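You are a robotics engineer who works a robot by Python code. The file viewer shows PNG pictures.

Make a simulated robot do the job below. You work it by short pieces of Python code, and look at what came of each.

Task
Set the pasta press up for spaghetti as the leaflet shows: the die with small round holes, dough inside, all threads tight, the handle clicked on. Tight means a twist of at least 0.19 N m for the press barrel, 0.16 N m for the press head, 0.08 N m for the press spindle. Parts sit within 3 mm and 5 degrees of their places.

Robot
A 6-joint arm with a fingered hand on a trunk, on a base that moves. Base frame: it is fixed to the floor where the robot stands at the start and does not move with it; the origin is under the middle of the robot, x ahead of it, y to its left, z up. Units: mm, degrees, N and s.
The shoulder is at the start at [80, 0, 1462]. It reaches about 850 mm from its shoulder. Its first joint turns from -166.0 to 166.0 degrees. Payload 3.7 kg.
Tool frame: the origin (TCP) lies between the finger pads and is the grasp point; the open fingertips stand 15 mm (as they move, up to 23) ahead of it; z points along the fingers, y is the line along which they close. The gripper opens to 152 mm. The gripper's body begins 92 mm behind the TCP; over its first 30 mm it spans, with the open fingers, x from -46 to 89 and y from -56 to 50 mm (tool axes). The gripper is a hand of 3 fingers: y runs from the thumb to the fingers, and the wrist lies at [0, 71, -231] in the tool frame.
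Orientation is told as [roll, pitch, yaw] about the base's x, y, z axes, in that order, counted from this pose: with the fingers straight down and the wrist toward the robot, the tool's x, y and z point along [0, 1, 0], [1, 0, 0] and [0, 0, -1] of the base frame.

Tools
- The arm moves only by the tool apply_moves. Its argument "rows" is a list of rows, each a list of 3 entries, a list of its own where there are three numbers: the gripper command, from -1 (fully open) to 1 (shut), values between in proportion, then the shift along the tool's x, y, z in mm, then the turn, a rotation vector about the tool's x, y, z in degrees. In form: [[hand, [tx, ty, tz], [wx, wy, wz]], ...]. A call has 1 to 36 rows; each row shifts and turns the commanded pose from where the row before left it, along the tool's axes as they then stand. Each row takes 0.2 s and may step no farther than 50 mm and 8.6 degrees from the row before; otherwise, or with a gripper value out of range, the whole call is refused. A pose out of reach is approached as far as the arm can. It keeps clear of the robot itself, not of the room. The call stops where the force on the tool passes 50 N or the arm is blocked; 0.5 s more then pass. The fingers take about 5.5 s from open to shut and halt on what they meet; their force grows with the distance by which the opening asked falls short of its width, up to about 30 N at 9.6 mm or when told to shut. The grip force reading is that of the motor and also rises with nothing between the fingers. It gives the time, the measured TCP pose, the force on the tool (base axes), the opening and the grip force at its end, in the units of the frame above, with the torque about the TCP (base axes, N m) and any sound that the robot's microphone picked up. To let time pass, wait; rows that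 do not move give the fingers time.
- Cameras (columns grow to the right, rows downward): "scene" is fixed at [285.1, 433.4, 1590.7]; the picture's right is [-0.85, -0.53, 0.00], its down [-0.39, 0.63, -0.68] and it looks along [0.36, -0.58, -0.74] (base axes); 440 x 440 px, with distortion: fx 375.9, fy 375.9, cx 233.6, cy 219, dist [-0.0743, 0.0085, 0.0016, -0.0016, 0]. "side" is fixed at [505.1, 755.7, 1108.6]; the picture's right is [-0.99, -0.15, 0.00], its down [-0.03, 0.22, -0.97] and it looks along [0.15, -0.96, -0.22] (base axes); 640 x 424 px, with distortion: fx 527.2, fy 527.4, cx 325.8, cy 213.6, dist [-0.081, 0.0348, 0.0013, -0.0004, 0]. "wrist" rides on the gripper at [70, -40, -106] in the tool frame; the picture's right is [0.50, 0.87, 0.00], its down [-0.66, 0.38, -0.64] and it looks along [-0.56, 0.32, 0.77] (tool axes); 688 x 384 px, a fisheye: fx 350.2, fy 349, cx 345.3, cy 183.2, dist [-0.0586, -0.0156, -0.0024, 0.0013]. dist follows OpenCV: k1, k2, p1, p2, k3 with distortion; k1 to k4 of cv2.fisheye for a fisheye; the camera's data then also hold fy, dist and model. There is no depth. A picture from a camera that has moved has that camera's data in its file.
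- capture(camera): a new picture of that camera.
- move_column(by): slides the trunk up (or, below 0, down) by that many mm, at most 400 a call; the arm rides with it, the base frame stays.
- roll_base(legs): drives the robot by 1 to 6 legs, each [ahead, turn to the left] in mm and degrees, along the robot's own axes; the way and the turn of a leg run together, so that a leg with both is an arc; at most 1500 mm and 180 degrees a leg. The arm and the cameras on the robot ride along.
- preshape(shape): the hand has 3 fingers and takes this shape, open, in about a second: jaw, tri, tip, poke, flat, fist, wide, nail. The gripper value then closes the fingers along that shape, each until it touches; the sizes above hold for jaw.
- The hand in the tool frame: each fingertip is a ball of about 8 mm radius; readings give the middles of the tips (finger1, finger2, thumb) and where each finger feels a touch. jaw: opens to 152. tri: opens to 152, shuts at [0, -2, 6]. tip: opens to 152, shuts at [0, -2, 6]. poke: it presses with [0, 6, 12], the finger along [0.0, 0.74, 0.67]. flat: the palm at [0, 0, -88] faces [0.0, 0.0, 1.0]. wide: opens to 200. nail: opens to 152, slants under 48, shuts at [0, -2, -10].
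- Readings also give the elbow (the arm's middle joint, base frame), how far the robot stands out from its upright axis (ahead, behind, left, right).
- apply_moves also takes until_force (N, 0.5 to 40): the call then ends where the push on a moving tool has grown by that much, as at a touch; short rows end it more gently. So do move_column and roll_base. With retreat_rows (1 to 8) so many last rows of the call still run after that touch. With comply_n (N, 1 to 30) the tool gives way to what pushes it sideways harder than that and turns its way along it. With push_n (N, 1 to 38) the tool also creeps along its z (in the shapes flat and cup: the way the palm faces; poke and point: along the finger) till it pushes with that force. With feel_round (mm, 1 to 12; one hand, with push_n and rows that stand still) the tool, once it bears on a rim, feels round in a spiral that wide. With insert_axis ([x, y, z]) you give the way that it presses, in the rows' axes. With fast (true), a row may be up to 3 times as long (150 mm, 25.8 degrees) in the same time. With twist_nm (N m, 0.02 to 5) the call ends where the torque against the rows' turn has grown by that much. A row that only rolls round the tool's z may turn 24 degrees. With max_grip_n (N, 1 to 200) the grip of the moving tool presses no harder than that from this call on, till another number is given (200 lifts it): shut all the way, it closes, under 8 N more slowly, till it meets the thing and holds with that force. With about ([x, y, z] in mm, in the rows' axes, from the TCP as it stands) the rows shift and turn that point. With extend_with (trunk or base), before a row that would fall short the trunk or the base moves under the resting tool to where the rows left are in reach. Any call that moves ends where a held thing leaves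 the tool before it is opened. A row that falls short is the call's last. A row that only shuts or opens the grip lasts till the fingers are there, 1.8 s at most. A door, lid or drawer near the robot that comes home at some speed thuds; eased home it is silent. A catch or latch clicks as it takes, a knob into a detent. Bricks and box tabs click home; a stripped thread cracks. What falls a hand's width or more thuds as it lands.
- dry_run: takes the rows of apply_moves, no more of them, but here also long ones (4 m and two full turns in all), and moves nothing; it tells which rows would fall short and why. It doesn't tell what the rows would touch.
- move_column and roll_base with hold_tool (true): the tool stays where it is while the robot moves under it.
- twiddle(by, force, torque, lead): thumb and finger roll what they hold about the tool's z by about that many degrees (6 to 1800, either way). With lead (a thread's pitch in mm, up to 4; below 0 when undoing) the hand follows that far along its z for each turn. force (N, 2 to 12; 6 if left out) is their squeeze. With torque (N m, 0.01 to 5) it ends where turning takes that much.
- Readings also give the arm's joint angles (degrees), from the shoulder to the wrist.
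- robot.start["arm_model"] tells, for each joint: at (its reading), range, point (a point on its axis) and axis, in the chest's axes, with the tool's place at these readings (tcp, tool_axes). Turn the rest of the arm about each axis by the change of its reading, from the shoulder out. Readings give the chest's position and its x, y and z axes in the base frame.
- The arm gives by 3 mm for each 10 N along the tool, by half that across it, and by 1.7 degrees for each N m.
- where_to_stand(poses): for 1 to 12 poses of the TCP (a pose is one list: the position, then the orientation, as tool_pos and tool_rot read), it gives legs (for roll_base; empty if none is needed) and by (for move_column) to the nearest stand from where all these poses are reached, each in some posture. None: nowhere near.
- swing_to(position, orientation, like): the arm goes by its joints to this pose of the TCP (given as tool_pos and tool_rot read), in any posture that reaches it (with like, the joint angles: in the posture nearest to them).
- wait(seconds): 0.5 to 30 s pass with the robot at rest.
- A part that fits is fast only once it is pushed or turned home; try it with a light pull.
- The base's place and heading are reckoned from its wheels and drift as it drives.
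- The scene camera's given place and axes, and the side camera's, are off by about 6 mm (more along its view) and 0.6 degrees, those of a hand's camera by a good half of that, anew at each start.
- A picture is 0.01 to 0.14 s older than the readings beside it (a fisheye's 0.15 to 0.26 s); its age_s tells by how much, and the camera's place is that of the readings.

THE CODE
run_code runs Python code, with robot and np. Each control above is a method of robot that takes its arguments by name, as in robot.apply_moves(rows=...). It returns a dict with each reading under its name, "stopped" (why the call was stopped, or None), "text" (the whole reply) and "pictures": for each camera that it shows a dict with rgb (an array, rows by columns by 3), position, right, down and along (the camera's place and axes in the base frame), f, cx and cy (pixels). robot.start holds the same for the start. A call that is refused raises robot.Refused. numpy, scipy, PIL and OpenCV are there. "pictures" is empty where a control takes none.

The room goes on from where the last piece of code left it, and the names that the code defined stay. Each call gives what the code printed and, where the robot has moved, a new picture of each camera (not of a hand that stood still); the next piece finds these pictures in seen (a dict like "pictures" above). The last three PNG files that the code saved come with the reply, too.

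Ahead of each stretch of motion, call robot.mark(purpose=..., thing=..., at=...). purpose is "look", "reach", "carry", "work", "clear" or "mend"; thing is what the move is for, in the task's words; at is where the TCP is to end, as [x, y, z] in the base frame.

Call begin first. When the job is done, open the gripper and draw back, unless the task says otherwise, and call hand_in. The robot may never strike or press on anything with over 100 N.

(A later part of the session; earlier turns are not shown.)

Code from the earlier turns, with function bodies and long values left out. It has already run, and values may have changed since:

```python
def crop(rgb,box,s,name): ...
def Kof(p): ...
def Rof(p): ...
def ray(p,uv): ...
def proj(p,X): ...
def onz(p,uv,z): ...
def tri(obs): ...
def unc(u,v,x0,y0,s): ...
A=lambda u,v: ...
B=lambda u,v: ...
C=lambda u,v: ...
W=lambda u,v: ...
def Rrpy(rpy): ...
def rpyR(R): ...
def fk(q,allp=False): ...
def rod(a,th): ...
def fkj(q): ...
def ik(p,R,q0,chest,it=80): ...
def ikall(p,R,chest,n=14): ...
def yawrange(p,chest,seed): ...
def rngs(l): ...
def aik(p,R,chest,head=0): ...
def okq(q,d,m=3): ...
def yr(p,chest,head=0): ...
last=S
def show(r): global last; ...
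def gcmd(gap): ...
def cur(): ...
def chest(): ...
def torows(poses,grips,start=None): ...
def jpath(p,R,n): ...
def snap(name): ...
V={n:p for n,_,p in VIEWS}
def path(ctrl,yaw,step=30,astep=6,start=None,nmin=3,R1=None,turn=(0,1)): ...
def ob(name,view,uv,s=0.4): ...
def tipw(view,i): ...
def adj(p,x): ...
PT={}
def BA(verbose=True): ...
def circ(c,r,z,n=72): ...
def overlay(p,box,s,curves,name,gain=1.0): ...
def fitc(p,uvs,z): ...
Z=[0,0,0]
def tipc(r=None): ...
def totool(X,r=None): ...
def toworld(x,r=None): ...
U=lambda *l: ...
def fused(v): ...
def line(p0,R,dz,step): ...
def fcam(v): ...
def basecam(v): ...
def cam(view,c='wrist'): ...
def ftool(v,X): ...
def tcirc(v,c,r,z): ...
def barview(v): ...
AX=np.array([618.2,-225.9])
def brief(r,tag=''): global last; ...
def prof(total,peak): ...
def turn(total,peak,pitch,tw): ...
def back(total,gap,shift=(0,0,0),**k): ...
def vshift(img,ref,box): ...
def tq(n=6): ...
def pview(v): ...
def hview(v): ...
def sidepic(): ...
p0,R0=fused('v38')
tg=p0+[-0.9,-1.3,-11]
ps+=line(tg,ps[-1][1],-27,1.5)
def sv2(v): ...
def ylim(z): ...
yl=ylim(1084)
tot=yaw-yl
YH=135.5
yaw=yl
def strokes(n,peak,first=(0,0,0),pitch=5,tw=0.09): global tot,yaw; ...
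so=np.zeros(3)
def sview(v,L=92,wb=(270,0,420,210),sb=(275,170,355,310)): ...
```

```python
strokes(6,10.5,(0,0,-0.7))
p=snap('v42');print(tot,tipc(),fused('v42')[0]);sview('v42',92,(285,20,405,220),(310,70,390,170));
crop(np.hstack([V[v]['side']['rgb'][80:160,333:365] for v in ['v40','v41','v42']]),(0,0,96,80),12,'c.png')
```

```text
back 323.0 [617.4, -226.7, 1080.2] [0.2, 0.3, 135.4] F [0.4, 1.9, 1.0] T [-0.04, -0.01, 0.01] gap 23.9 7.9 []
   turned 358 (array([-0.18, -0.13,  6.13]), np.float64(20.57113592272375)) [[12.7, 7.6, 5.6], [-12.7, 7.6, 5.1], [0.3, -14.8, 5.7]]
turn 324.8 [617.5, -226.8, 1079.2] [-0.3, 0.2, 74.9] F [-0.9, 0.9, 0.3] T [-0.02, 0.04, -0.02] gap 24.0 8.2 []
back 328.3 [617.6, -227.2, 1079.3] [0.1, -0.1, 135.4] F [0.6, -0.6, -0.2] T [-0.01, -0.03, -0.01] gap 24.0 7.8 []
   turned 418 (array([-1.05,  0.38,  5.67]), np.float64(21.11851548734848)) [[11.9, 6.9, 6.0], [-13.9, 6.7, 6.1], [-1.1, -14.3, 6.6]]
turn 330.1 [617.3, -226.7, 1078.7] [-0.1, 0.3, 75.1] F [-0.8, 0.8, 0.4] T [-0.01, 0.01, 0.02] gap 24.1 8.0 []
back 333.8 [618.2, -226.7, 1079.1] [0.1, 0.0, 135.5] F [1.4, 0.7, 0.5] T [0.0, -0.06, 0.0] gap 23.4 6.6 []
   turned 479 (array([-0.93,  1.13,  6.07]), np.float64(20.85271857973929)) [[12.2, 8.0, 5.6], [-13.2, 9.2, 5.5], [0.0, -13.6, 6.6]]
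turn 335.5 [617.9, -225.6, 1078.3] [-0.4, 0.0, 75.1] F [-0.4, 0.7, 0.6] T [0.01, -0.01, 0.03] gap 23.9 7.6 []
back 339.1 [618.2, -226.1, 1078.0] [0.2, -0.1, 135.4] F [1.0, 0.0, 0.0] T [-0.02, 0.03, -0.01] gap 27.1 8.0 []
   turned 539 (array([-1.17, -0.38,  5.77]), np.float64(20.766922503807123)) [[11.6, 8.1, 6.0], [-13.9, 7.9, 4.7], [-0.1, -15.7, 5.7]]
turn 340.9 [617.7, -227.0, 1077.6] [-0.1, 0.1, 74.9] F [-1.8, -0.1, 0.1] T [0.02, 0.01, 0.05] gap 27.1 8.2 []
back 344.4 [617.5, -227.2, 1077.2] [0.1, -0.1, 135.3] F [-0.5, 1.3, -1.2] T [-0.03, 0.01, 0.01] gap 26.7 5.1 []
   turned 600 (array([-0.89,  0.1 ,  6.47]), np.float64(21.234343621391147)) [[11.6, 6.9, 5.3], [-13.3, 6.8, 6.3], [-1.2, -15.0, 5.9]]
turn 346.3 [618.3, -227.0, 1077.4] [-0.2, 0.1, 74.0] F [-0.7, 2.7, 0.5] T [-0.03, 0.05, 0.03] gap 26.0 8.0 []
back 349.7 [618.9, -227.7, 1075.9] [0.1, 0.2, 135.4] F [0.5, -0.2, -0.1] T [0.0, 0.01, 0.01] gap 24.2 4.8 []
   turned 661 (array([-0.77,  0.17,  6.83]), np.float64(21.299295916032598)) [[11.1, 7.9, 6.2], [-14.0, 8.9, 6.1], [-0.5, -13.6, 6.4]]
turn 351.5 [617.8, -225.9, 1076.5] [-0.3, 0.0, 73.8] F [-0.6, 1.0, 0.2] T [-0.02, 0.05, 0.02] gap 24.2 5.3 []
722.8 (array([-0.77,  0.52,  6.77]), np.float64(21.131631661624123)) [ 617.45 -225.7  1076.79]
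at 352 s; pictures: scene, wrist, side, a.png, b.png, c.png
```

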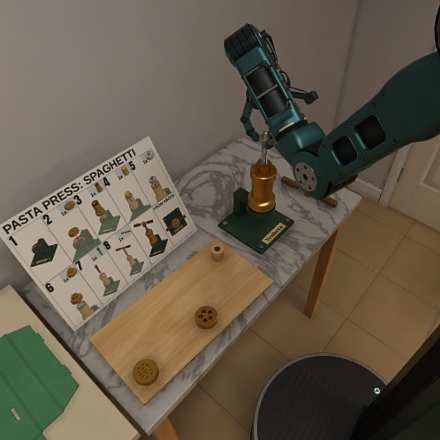

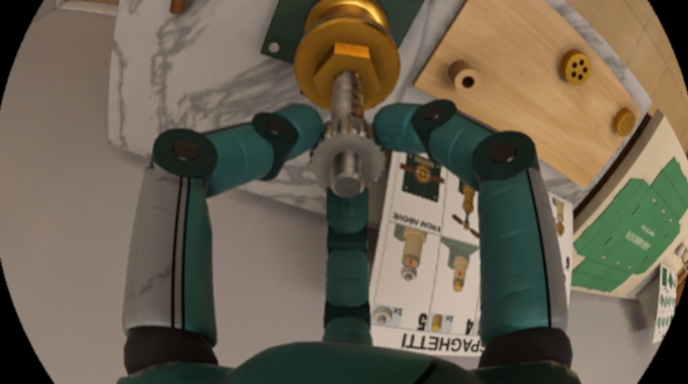

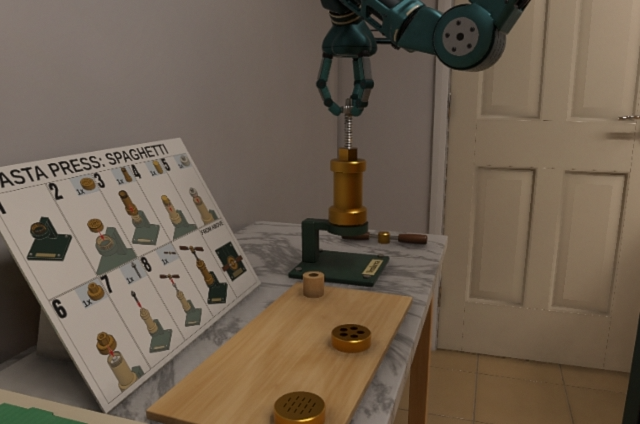

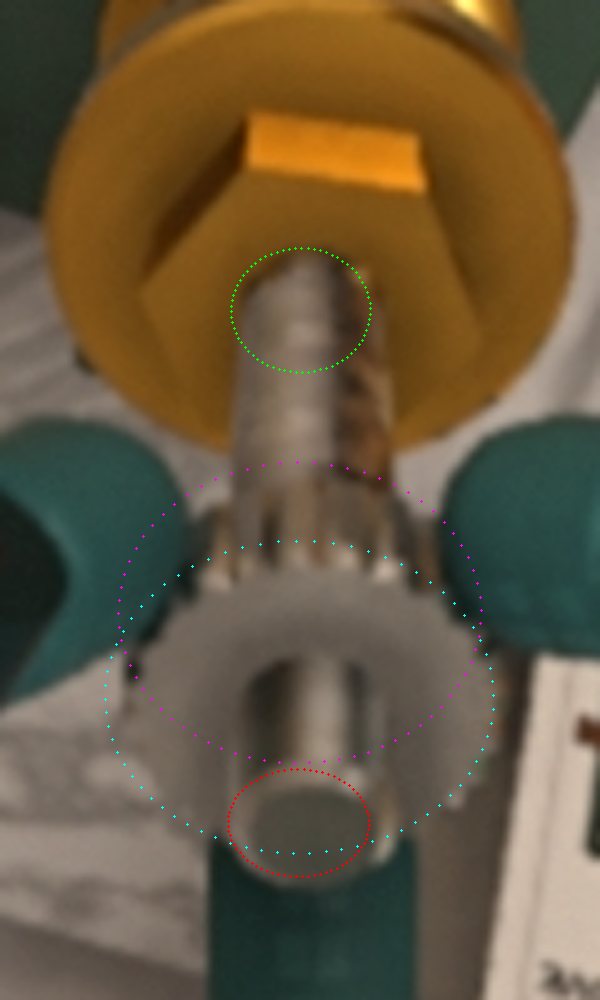

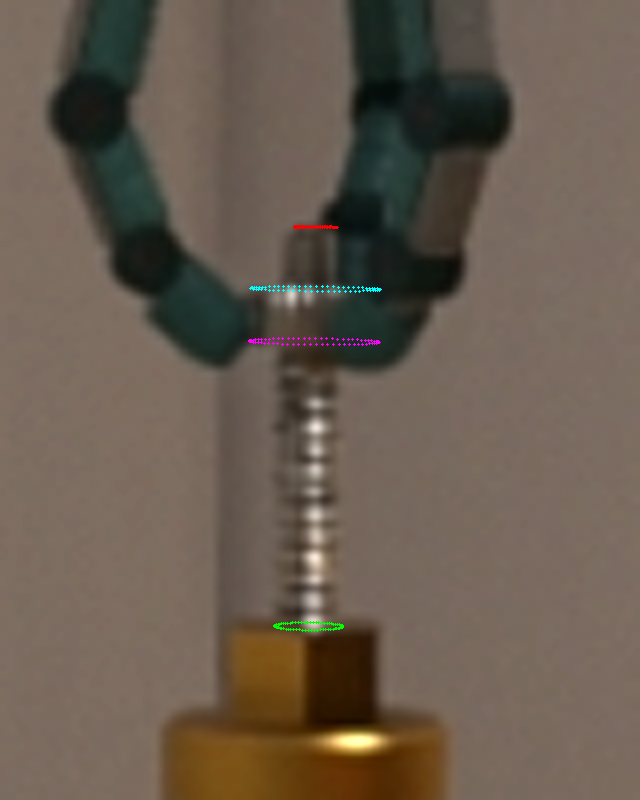

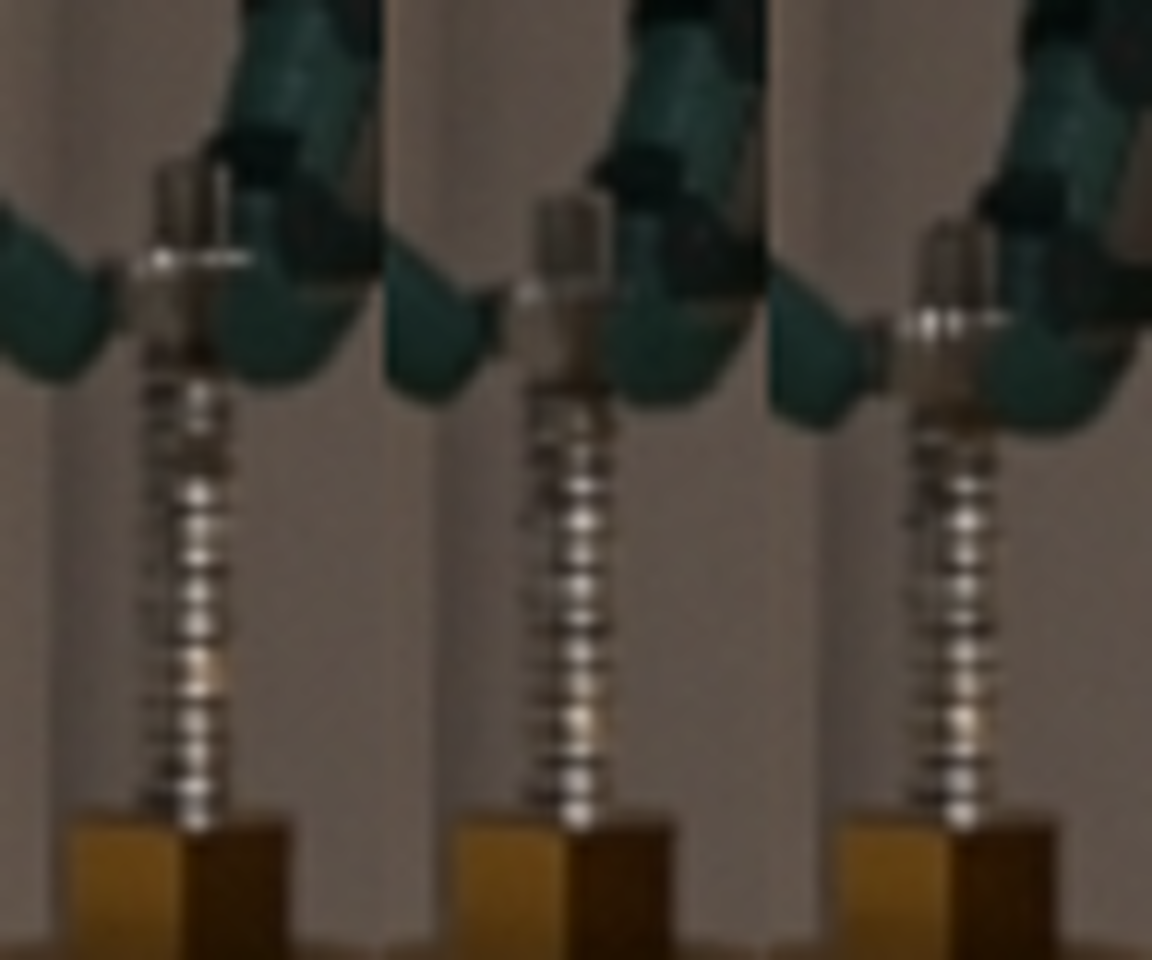

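```python
okk=strokes(7,8,tw=0.08)
if okk: okk=strokes(7,7,tw=0.08)
p=snap('v43');print(tot,tipc(),fused('v43')[0]);sview('v43',92,(285,20,405,220),(310,70,390,170));
```

```text
back 355.4 [618.5, -226.2, 1077.1] [0.1, 0.1, 135.4] F [0.2, 0.1, -0.2] T [-0.05, 0.01, 0.02] gap 24.3 6.0 []
   turned 723 (array([ 0.4 , -0.33,  6.37]), np.float64(20.970264570046872)) [[12.9, 7.5, 6.1], [-12.5, 7.2, 6.7], [0.7, -14.6, 6.1]]
turn 357.6 [617.7, -226.7, 1075.1] [-0.3, 0.0, 73.9] F [1.4, 0.4, -0.3] T [0.01, 0.04, 0.0] gap 24.0 8.1 []
back 361.2 [617.8, -226.7, 1075.5] [0.1, 0.3, 135.6] F [0.3, -0.4, -0.9] T [-0.02, -0.03, -0.03] gap 24.0 8.7 []
   turned 784 (array([-0.23,  0.04,  6.33]), np.float64(20.235436023386672)) [[12.9, 7.1, 6.7], [-12.8, 7.0, 6.2], [-0.2, -14.9, 7.3]]
turn 363.3 [618.5, -226.8, 1074.3] [-0.2, 0.4, 74.2] F [0.5, 1.3, 0.2] T [0.02, -0.04, -0.01] gap 23.9 8.5 []
back 367.2 [617.4, -226.3, 1076.0] [0.1, -0.1, 135.3] F [-1.1, -0.2, 0.4] T [0.0, -0.01, 0.01] gap 28.2 6.1 []
   turned 846 (array([-1.2 , -1.09,  5.43]), np.float64(21.52078588998286)) [[10.4, 6.7, 6.1], [-13.9, 6.7, 5.5], [-0.6, -15.5, 4.7]]
turn 369.5 [618.6, -226.0, 1073.8] [-0.2, -0.1, 74.0] F [0.0, 2.6, -0.2] T [0.02, -0.01, 0.02] gap 27.0 7.8 []
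back 373.0 [618.7, -227.4, 1073.0] [0.2, 0.2, 135.6] F [0.4, 0.7, 0.4] T [0.0, -0.01, -0.02] gap 26.9 5.3 []
   turned 907 (array([-0.7 ,  0.16,  5.93]), np.float64(21.26678790487622)) [[11.0, 7.9, 6.6], [-12.7, 8.3, 5.9], [-0.3, -14.7, 6.3]]
turn 375.1 [617.1, -227.0, 1071.7] [0.1, 0.1, 73.1] F [-0.7, -0.3, 0.3] T [0.03, 0.01, 0.0] gap 26.6 5.2 []
back 378.8 [616.9, -226.9, 1071.9] [-0.1, 0.2, 135.4] F [0.0, 1.0, 0.0] T [0.01, 0.01, 0.03] gap 26.6 5.6 []
   turned 970 (array([-0.51, -1.51,  6.2 ]), np.float64(20.822124420991383)) [[13.1, 5.4, 6.5], [-12.4, 7.0, 5.5], [-0.5, -15.6, 6.3]]
turn 381.0 [617.3, -226.2, 1071.7] [-0.3, 0.2, 73.3] F [0.6, 1.4, -0.4] T [-0.02, -0.01, -0.03] gap 26.6 7.2 []
back 384.7 [618.2, -225.8, 1072.0] [0.2, -0.1, 135.4] F [-0.3, -0.5, 0.1] T [0.02, 0.02, 0.01] gap 27.5 5.4 []
   turned 1032 (array([-0.51, -1.51,  6.2 ]), np.float64(20.822124420991383)) [[11.9, 7.9, 6.0], [-11.8, 7.0, 6.3], [-1.3, -15.3, 6.5]]
turn 387.0 [618.4, -226.9, 1070.8] [-0.3, 0.2, 73.2] F [1.7, 2.7, 0.4] T [0.01, 0.0, 0.06] gap 26.4 7.6 []
back 390.6 [618.2, -227.9, 1072.2] [0.4, 0.1, 135.6] F [0.4, -0.3, -0.6] T [0.02, -0.05, -0.01] gap 28.6 5.6 []
   turned 1095 (array([-1.44,  0.04,  5.6 ]), np.float64(20.85706672208474)) [[11.9, 6.1, 6.4], [-13.9, 8.1, 5.8], [0.1, -15.2, 3.8]]
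turn 392.9 [617.9, -224.7, 1070.8] [-0.4, 0.1, 73.2] F [0.8, 1.0, 0.2] T [0.03, 0.01, 0.02] gap 28.2 5.0 []
back 396.6 [617.3, -226.3, 1069.4] [0.2, 0.2, 135.6] F [-0.3, 0.2, -0.4] T [0.02, -0.02, -0.05] gap 28.3 5.4 []
   turned 1157 (array([-0.43, -0.28,  5.27]), np.float64(21.32013691994082)) [[12.5, 7.0, 5.3], [-12.7, 8.0, 5.6], [-0.4, -15.2, 5.9]]
turn 399.3 [617.9, -227.1, 1069.6] [-0.2, 0.1, 71.7] F [1.9, 0.5, -0.8] T [0.01, -0.02, 0.06] gap 27.2 8.1 []
back 403.1 [616.5, -227.1, 1068.0] [-0.2, 0.2, 135.4] F [-0.3, -0.3, -0.1] T [-0.02, 0.01, -0.03] gap 28.5 5.4 []
   turned 1221 (array([-1.12, -0.59,  5.  ]), np.float64(21.030181628098454)) [[12.1, 7.1, 4.4], [-13.9, 7.0, 4.6], [0.8, -15.0, 5.7]]
turn 405.8 [617.4, -226.9, 1068.1] [-0.1, 0.2, 71.7] F [-1.2, 0.1, -1.0] T [0.03, 0.0, -0.01] gap 27.3 5.4 []
back 409.7 [617.3, -226.4, 1067.6] [0.2, 0.2, 135.3] F [-0.2, 0.0, -0.1] T [0.0, 0.0, 0.01] gap 29.1 6.0 []
   turned 1284 (array([ 0.06, -1.01,  5.57]), np.float64(21.091299433617294)) [[12.4, 7.5, 5.3], [-12.6, 7.0, 6.3], [-0.1, -15.8, 6.1]]
turn 412.3 [618.3, -225.0, 1067.9] [-0.4, 0.3, 72.0] F [-0.1, 3.1, 0.3] T [0.02, 0.0, -0.01] gap 28.7 8.1 []
back 416.2 [617.9, -226.3, 1069.3] [0.2, 0.4, 135.4] F [-0.5, -0.2, -0.4] T [0.02, 0.05, -0.01] gap 26.8 6.3 []
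   turned 1348 (array([-1.11,  0.  ,  6.57]), np.float64(20.93155395548353)) [[11.9, 6.3, 5.9], [-13.9, 7.1, 6.2], [0.0, -14.2, 6.2]]
turn 418.8 [617.9, -226.9, 1067.5] [0.1, -0.1, 72.0] F [-0.5, 2.7, 0.2] T [0.01, 0.0, 0.05] gap 27.0 8.1 []
back 422.5 [618.2, -228.2, 1066.7] [0.0, 0.2, 135.4] F [-0.1, -0.7, 0.1] T [0.0, -0.01, 0.0] gap 25.0 5.2 []
   turned 1411 (array([-0.92, -0.1 ,  6.53]), np.float64(20.821120328798248)) [[12.0, 7.0, 6.4], [-14.1, 8.6, 6.5], [-0.4, -14.7, 5.4]]
turn 424.4 [617.1, -226.5, 1065.1] [-0.2, 0.0, 101.6] F [1.6, -0.5, -0.8] T [0.0, -0.02, -0.04] gap 24.6 7.6 ['stopped in row 7: the torque grew by the amount asked; the commanded pose is now the measured one']
1445.2 (array([-1.51,  1.04,  6.33]), np.float64(20.785113627059953)) [ 617.46 -226.17 1065.58]
at 424 s; pictures: scene, wrist, side, a.png, b.png
```

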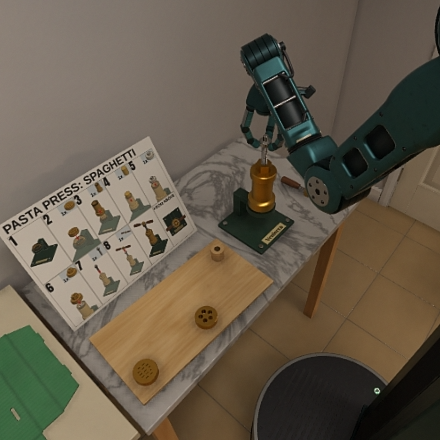

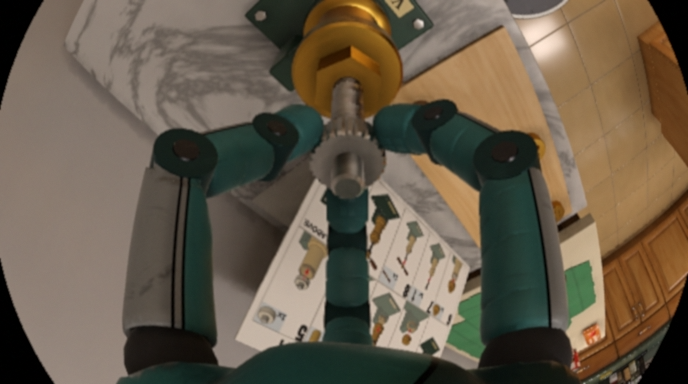

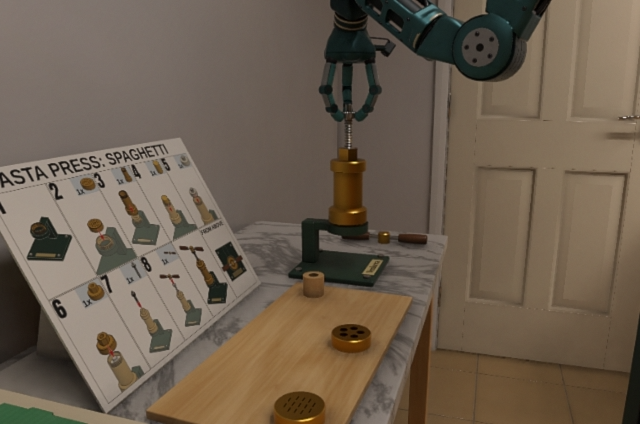

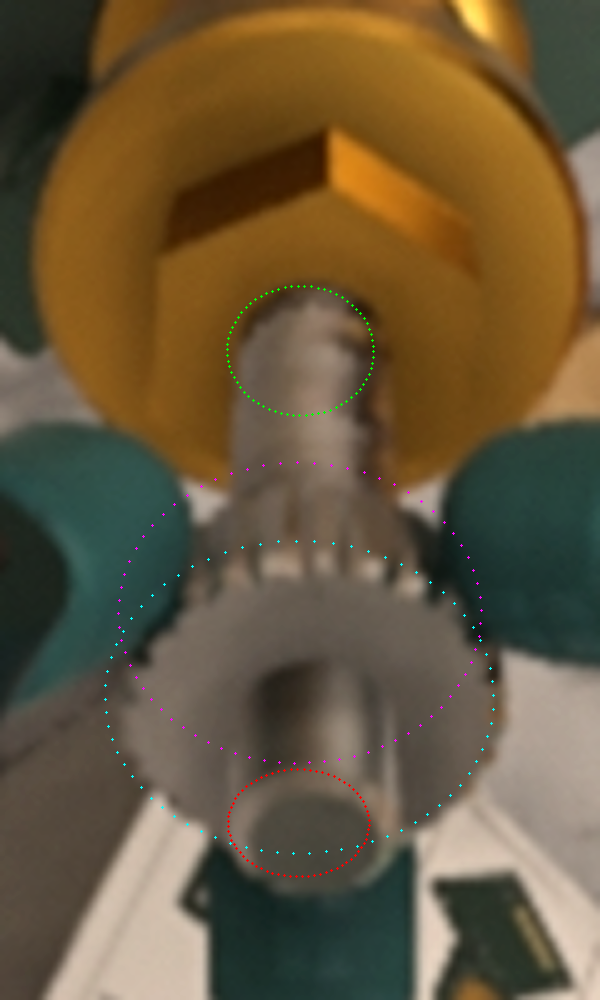

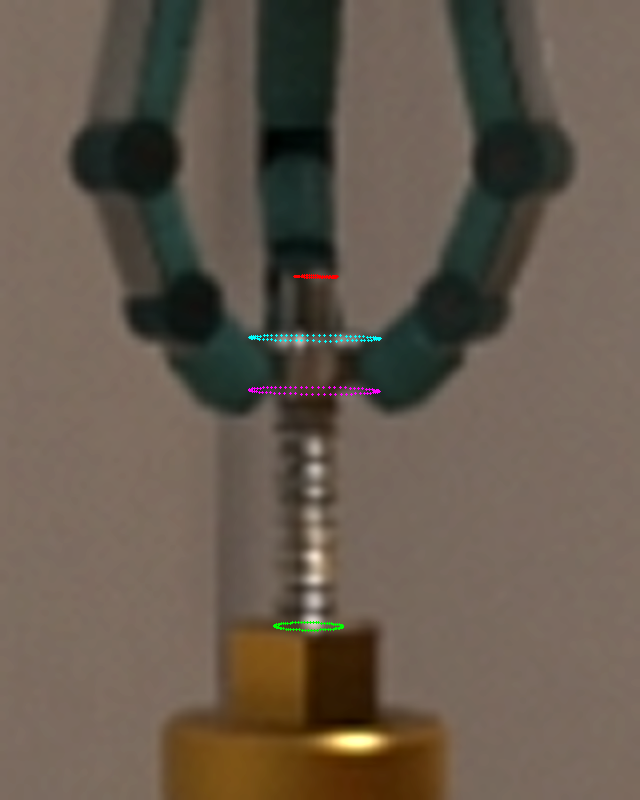

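```python
def tz(r,n=2):
    l=[r['ft_torque'][2]]+[robot.wait(seconds=0.5)['ft_torque'][2] for _ in range(n)]
    print('   twist',l,round(np.mean(l),3));return np.mean(l)
r=brief(robot.apply_moves(rows=[[1,Z,[0,0,1.2]]]*5),'snug')
for i in range(5):
    if r['ft_torque'][2]>=0.12 and tz(r)>=0.13: break
    r=brief(robot.apply_moves(rows=[[1,Z,[0,0,1]]]*3),'snug')
p=snap('v44');print(tipc(),fused('v44')[0]);sview('v44',92,(285,20,405,220),(310,70,390,170));
```

```text
snug 425.9 [617.1, -226.5, 1065.1] [-0.1, 0.0, 95.9] F [-0.8, -1.4, -0.5] T [-0.02, 0.0, 0.13] gap 24.3 7.7 []
   twist [0.13, 0.17, 0.13] 0.143
(array([-0.91,  1.42,  6.3 ]), np.float64(21.13317074692251)) [ 617.96 -226.52 1065.57]
at 427 s; pictures: scene, wrist, side, a.png, b.png
```

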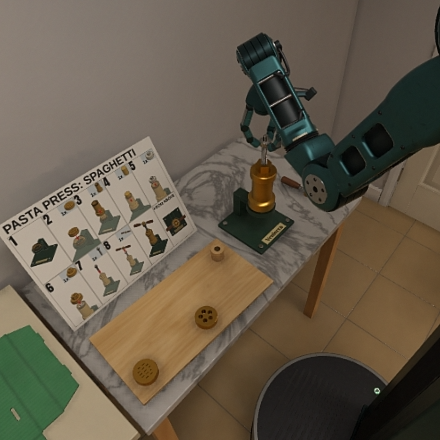

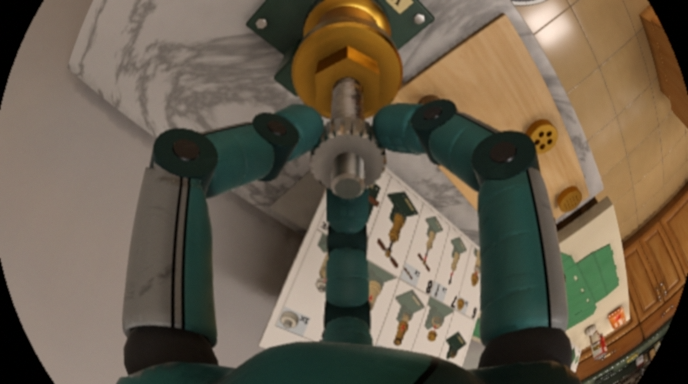

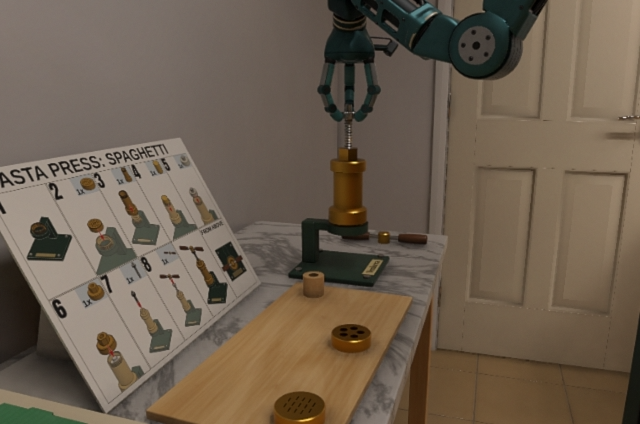

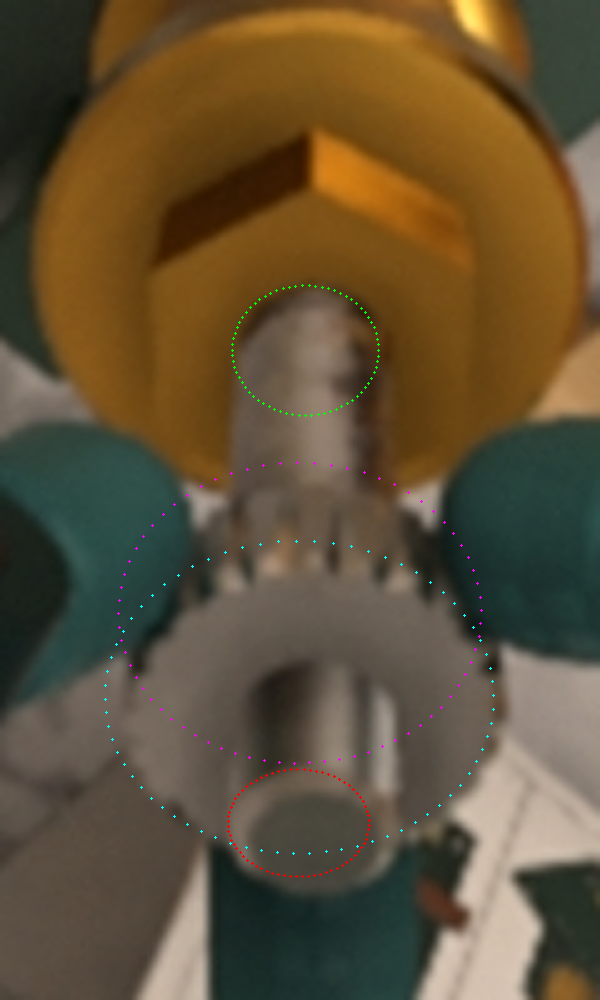

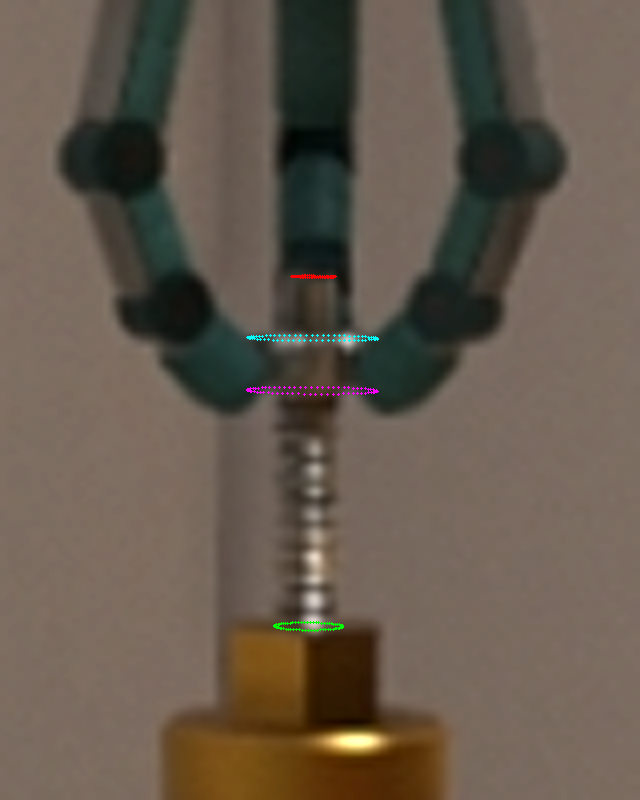

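```python
cs=cam('start','scene');cd=cam('start','side')
e1=onz(cs,A(716,240)[1],772);e2=onz(cs,A(1094,412)[1],772);print(e1,e2,np.degrees(np.arctan2(*(e1-e2)[[1,0]])),(e1+e2)/2,np.linalg.norm(e1-e2))
cw=cam('start');f1=onz(cw,W(482,370)[1],772);f2=onz(cw,W(98,32)[1],772);print(f1,f2,np.degrees(np.arctan2(*(f1-f2)[[1,0]])))
for a,b_ in [('screw FL','screw FR'),('screw BL','screw BR'),('screw BL','screw FL'),('screw BR','screw FR'),('lFL','lFR')]: print(np.degrees(np.arctan2(*(PT[a]-PT[b_])[[1,0]])))
hb=PT['handle hub top']
u=(e1-e2)/np.linalg.norm(e1-e2);ln=lambda z:np.array([[hb[0],hb[1],z]])+np.linspace(-90,90,40)[:,None]*u
cur_=[circ(hb,12.5,783),circ(hb,12.5,761),ln(772)]
overlay(cd,(360,220,435,255),16,cur_,'a.png',1.5)
overlay(cam('v16'),(90,0,180,110),9,cur_,'b.png',1.3)
for z,cz in [(1030,1475),(815,1260),(786,1260),(786,1250)]: print(aik([hb[0],hb[1],z],Rrpy([0,0,21.5]),np.array([179,2,cz])))
crop(V['v16']['wrist']['rgb'][160:290,455:520][::-1,::-1],(0,0,65,130),6,'c.png')
crop(V['v14']['wrist']['rgb'][165:290,430:520][::-1,::-1],(0,0,90,125),8,'c.png')
```

```text
[ 653.19 -438.17  772.  ] [ 459.31 -426.16  772.  ] -3.5452400175415284 [ 556.25 -432.16  772.  ] 194.25349860535164
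[ 656.85 -442.09  772.  ] [ 457.59 -423.5   772.  ] -5.331704520461735
81.47240985608933
81.35483884560658
-9.186250994188708
-8.635985509367819
81.37669413723847
(array([  48.31,   49.33,    0.  ,   44.21,  -38.78, -105.59,  -76.56]), np.float64(585.7640803172342))
(array([  48.31,   49.33,    0.  ,   44.21,  -38.78, -105.59,  -76.56]), np.float64(585.7640803172342))
(array([ 48.31,  50.89,   0.  ,  34.58, -37.68, -99.25, -71.45]), np.float64(596.9989675618336))
(array([  48.31,   50.11,    0.  ,   38.44,  -38.03, -101.68,  -73.37]), np.float64(592.9887233918494))
at 427 s; pictures: a.png, b.png, c.png
```

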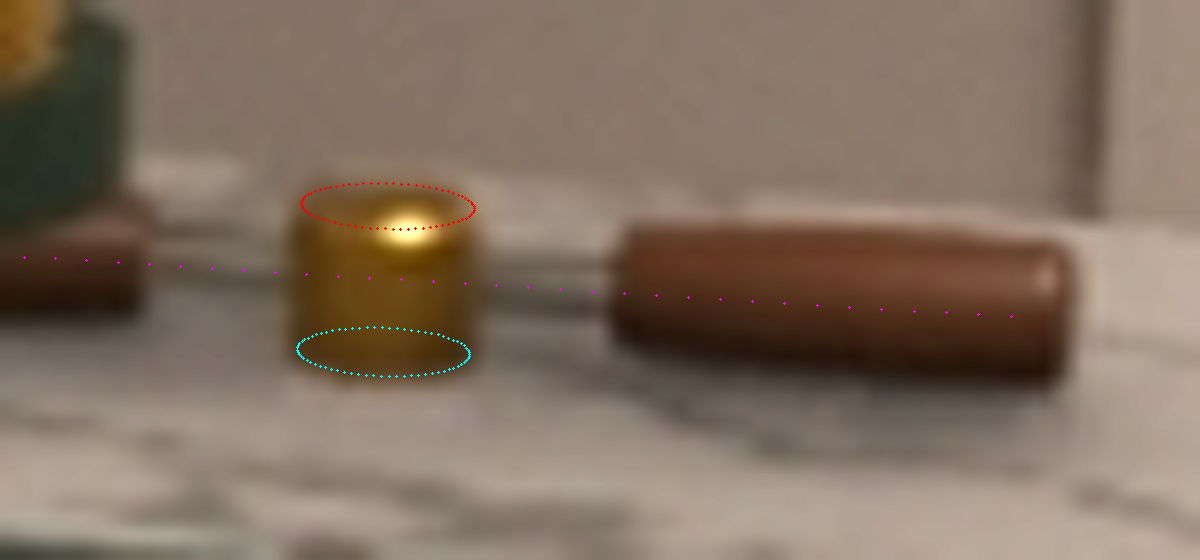

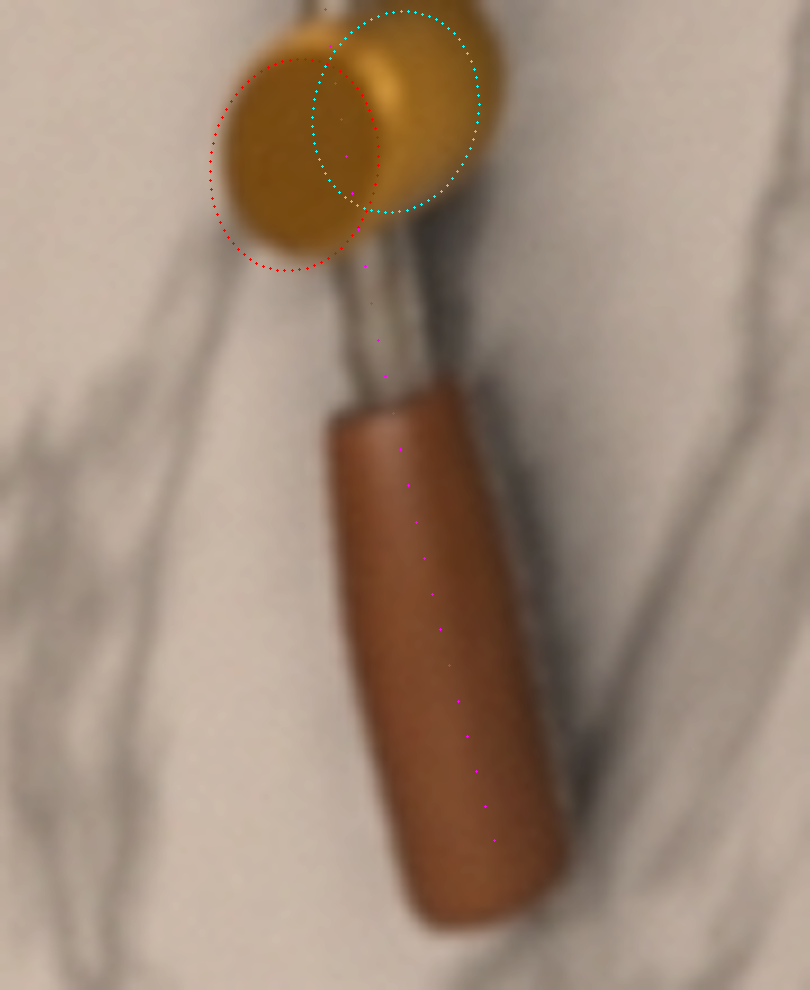

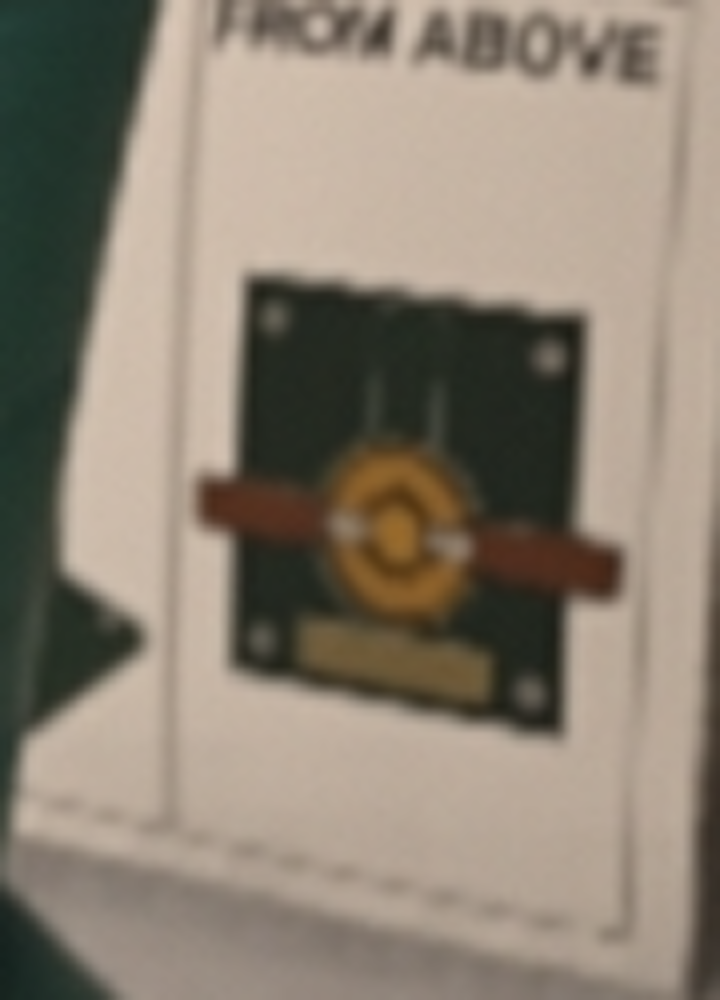

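```python
p0,R0=fused('v44');tg=np.array([555,-431.5,1035.])
ps=path([p0+[0,0,70],[590,-340,1110],tg+[0,0,35],tg],25.5,step=22,astep=5.8,start=(p0,R0),turn=(0.22,1))
for p_,R_ in ps: print(p_,rpyR(R_)[2].round(1),*aik(p_,R_,chest()))
rows=[[gcmd(42),Z,Z]]+torows(ps,gcmd(42),start=(p0,R0));d=robot.dry_run(rows=rows);print(d['text'])
```

```text
[ 617.91 -226.74 1074.02] 95.9 [  24.25   21.53    0.    106.9   -34.71 -102.85 -135.88] 420.2226043873798
[ 617.59 -228.04 1086.27] 95.9 [  24.44   22.65    0.    108.11  -34.94 -104.68 -137.37] 415.66220897601215
[ 616.59 -232.09 1101.31] 95.9 [  25.05   24.19    0.    109.35  -35.09 -106.69 -139.41] 410.9535061861522
[ 614.1  -242.2  1116.29] 95.9 [  26.56   26.      0.    110.1   -34.76 -108.18 -141.87] 408.06899042239695
[ 609.63 -260.33 1124.31] 92.2 [  28.86   27.92    0.    108.66  -35.56 -109.11 -141.38] 413.5664120670045
[ 604.34 -281.82 1123.1 ] 85.3 [  31.29   29.6     0.    105.08  -37.5  -109.46 -137.51] 427.03523628737145
[ 598.69 -303.87 1117.81] 78.1 [  33.75   31.17    0.    100.62  -39.2  -109.38 -132.71] 443.20594753379794
[ 592.46 -326.13 1111.63] 70.6 [  36.22   32.92    0.     95.62  -40.65 -109.34 -127.42] 460.63925414815793
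[ 585.74 -348.   1104.64] 63.2 [  38.66   34.85    0.     90.11  -41.77 -109.3  -121.74] 478.8325082866479
[ 578.69 -368.92 1096.97] 55.9 [  41.     36.93    0.     84.2   -42.5  -109.24 -115.79] 497.20882832200186
[ 571.5  -388.36 1088.83] 49.0 [  43.2    39.13    0.     77.98  -42.8  -109.09 -109.69] 515.154844682536
[ 564.98 -405.41 1079.31] 42.6 [  45.12   41.34    0.     71.43  -42.67 -108.68 -103.43] 532.483867939409
[ 559.88 -418.75 1067.77] 36.8 [  46.63   43.43    0.     64.68  -42.15 -107.92  -97.06] 548.5479369112334
[ 556.65 -427.19 1055.08] 32.0 [  47.61   45.24    0.     58.27  -41.37 -106.98  -90.93] 562.1158438336059
[ 555.27 -430.8  1043.42] 28.1 [  48.09   46.64    0.     52.91  -40.53 -106.14  -85.63] 572.1273081598541
[ 555.  -431.5 1035. ] 25.5 [  48.24   47.57    0.     49.17  -39.84 -105.59  -81.81] 578.3862082637049
every row is in reach
fingertips at the last pose, as now bent (base frame): [[555.0, -411.0, 1029.0], [572.0, -444.0, 1029.0], [536.0, -440.0, 1029.0]]
at 427 s; pictures: scene, wrist, side
```

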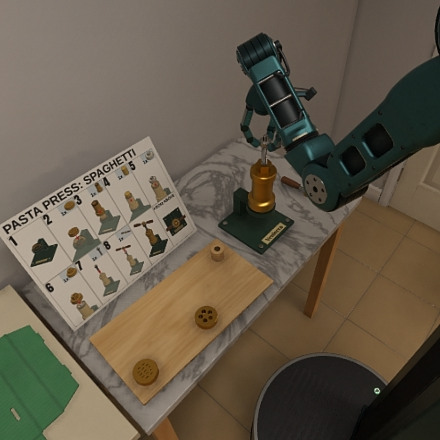

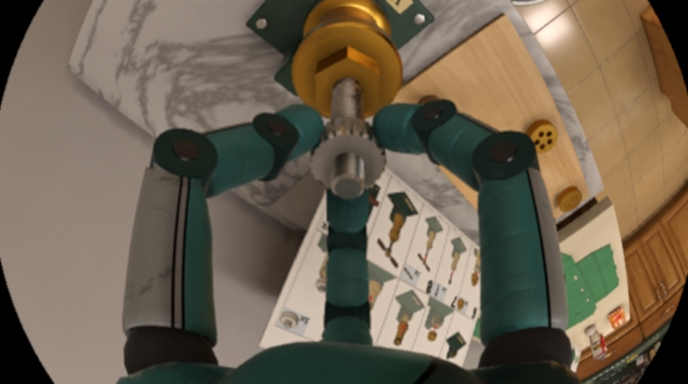

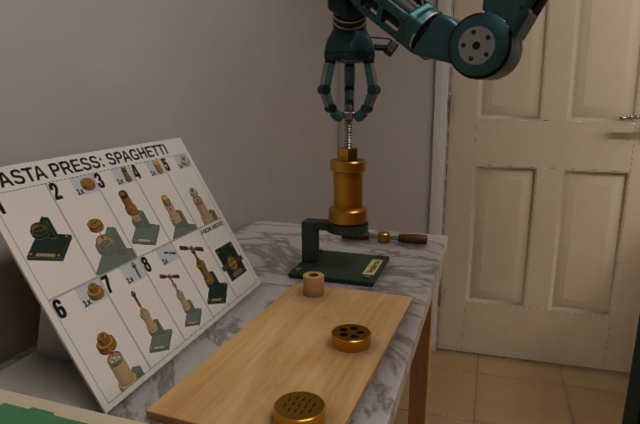

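```python
robot.mark(purpose='clear',thing='press spindle',at=p0.tolist())
brief(robot.apply_moves(rows=rows[:1]))
robot.mark(purpose='reach',thing='handle',at=[555,-431.5,786])
brief(robot.apply_moves(rows=rows[1:]))
show(robot.move_column(by=-220))
p=snap('v45');print(fused('v45')[0])
cur_=[circ(hb,13.5,782),circ(hb,13.5,761),ln(772)]
overlay(cam('v45'),(150,0,550,300),3,cur_,'a.png',1.1);overlay(cam('v45','side'),(345,195,435,255),12,cur_,'b.png',1.5);
```

```text
428.1 [617.0, -226.5, 1065.1] [-0.2, 0.0, 95.7] F [0.8, 0.6, 0.5] T [0.02, -0.04, 0.0] gap 40.7 0.1 []
 432.4 [555.5, -432.0, 1035.3] [0.1, -0.3, 25.4] F [0.5, 0.4, 0.9] T [0.01, 0.01, 0.0] gap 40.5 0.1 []
clock=435.8 tool_pos=[554.1, -431.2, 815.6] tool_rot=[0.0, -0.3, 25.4] ft_force=[0.0, 0.7, 0.9] ft_torque=[0.01, 0.01, -0.01] finger_gap=40.5 finger_force=0.0
    fingertips: [[25.8, 13.6, 6.1], [-25.8, 15.0, 7.3], [-0.4, -28.8, 6.4]]
    joint angles: [48.5, 47.7, 0.0, 48.9, -39.6, -105.4, -81.7]
    chest position: [179.4, 2.4, 1255.3]
[ 554.19 -431.65  815.46]
at 436 s; pictures: scene, wrist, side, a.png, b.png
```

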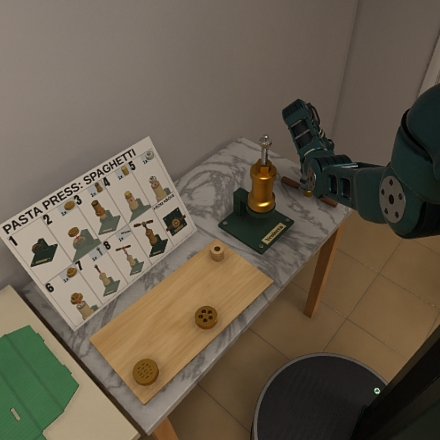

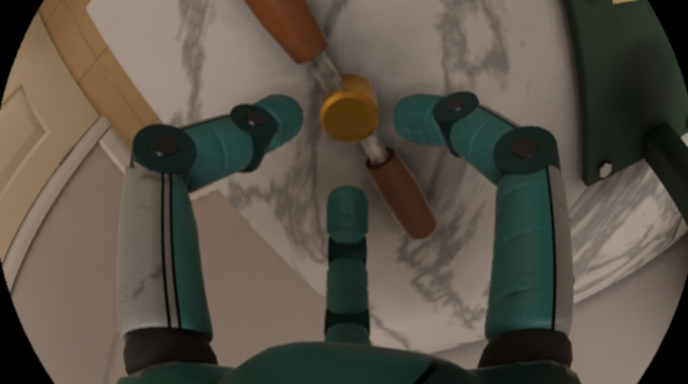

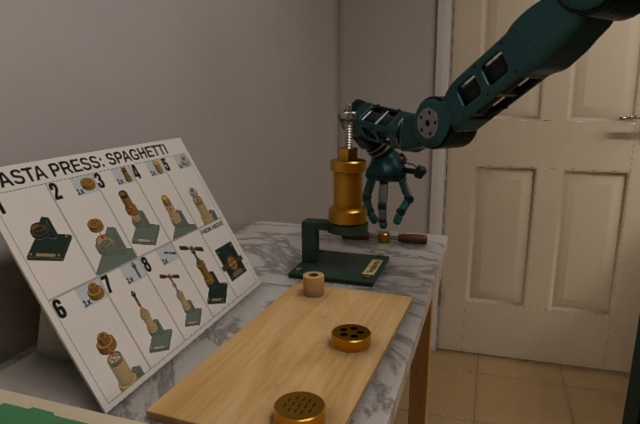

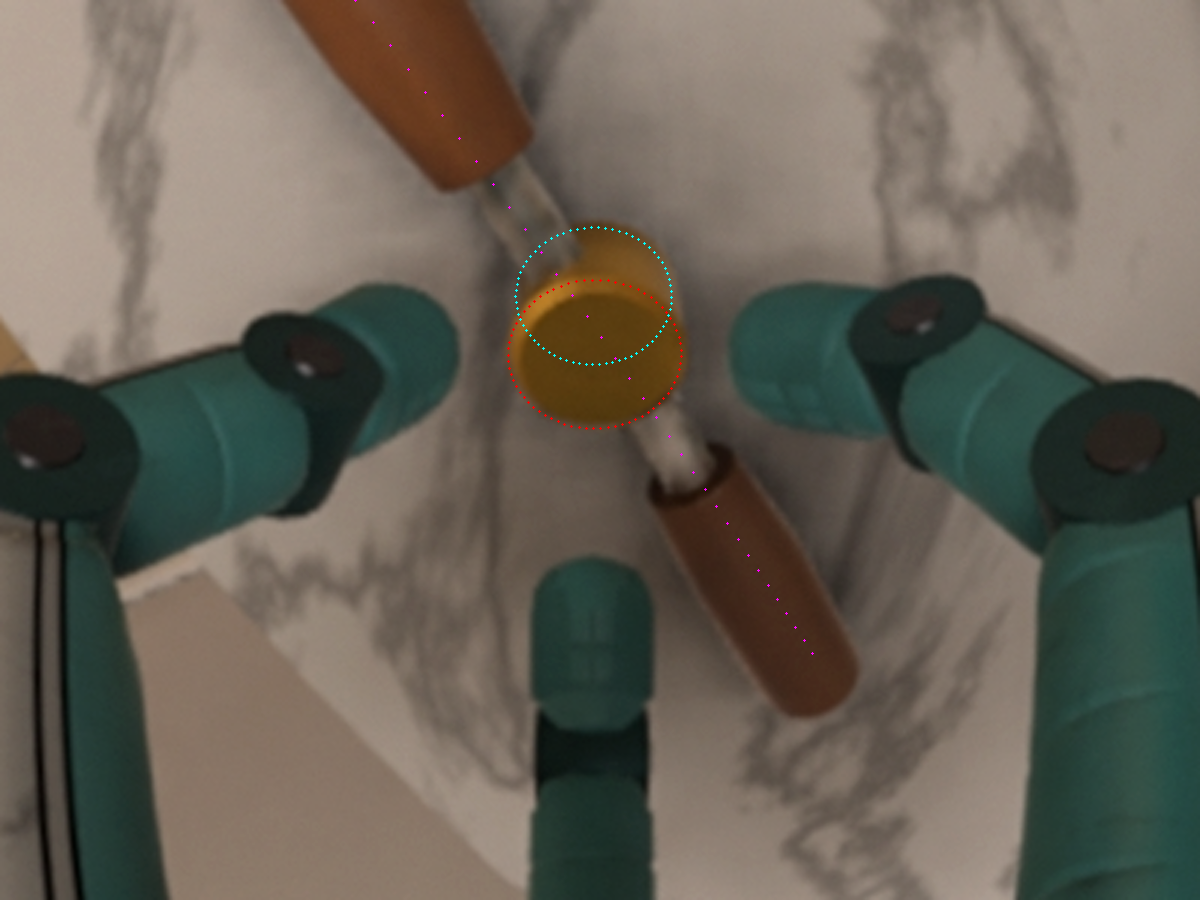

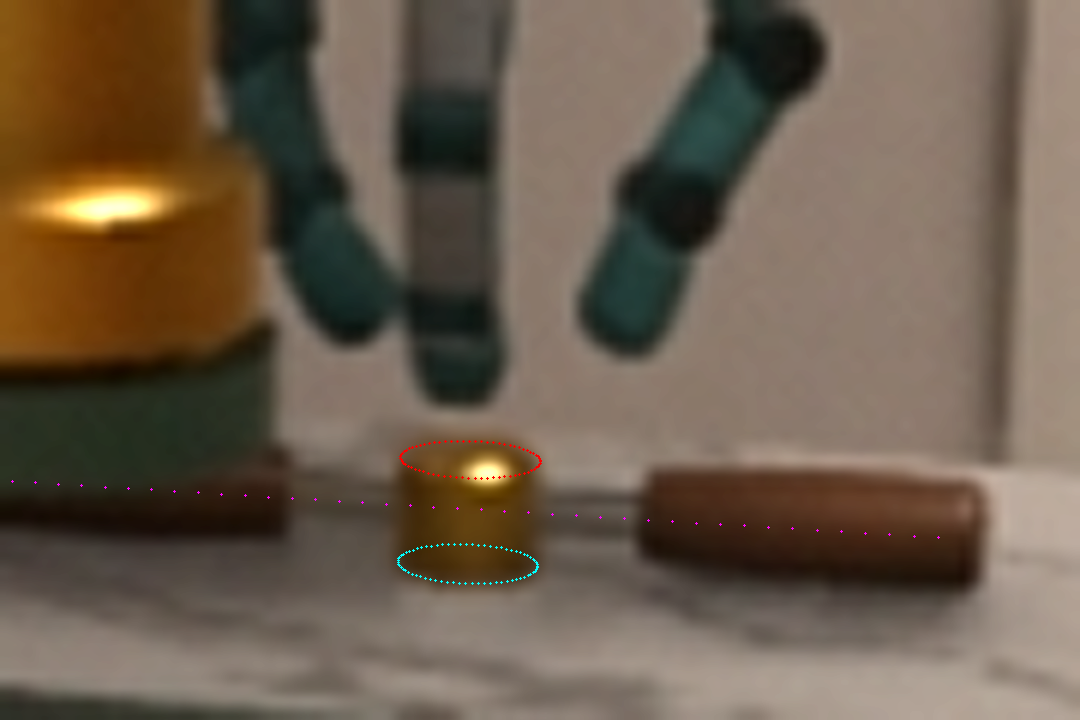

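```python
def rodang(v,z,pa,pb):
    c=cam(v);a=onz(c,pa,z);b=onz(c,pb,z);return np.degrees(np.arctan2(*(b-a)[[1,0]]))
ang=rodang('v45',772,unc(377,0,150,0,3),unc(815,680,150,0,3));print(ang)
st=fused('v45');tg=np.array([555.4,-431.2,786.])
robot.mark(purpose='reach',thing='handle',at=tg.tolist())
show(robot.apply_moves(rows=torows(path([tg+[0,0,15],tg],ang+30,step=6,start=st),gcmd(42),start=st),until_force=4))
print(last.get('touch'))
if not last['stopped']:
    show(robot.apply_moves(rows=[[1,Z,Z],[1,Z,Z]],max_grip_n=22))
p=snap('v46');print(fused('v46')[0],tipc())
overlay(cam('v46'),(200,20,500,280),4,cur_[:2],'a.png',1.1);overlay(cam('v46','side'),(345,195,435,255),12,cur_[:2],'b.png',1.5);
```

```text
-5.414271793739131
clock=437.6 tool_pos=[554.6, -431.3, 786.1] tool_rot=[0.2, 0.3, 24.3] ft_force=[0.4, 1.1, -1.0] ft_torque=[-0.03, -0.03, -0.04] finger_gap=40.5 finger_force=0.1
    fingertips: [[25.8, 13.6, 6.1], [-25.8, 15.0, 7.3], [-0.4, -28.8, 6.4]]
    joint angles: [48.2, 49.1, 0.0, 39.3, -38.7, -100.0, -75.4]
    joints allow a turn about the tool's z of: [10.0, -90.0]
    chest position: [179.6, 2.1, 1255.3]
None
clock=438.9 tool_pos=[554.5, -431.1, 785.7] tool_rot=[0.2, 0.3, 24.3] ft_force=[0.1, 0.4, -0.9] ft_torque=[0.01, 0.01, -0.02] finger_gap=22.6 finger_force=15.5
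    mean force: [-0.07, -0.49, 0.24]
    fingertips: [[15.9, 9.3, 5.8], [-17.4, 9.8, 5.8], [-0.3, -18.4, 6.0]]
    touch: [[11.8, 6.6, 6.3], [-12.8, 6.9, 6.2], [-1.0, -14.5, 6.2]]
    joint angles: [48.2, 49.1, 0.0, 39.2, -38.8, -100.0, -75.4]
    joints allow a turn about the tool's z of: [10.0, -90.0]
    chest position: [179.5, 2.3, 1255.3]
[ 554.19 -430.08  785.86] (array([-0.89,  0.53,  5.87]), np.float64(18.938623416550893))
at 439 s; pictures: scene, wrist, side, a.png, b.png
```

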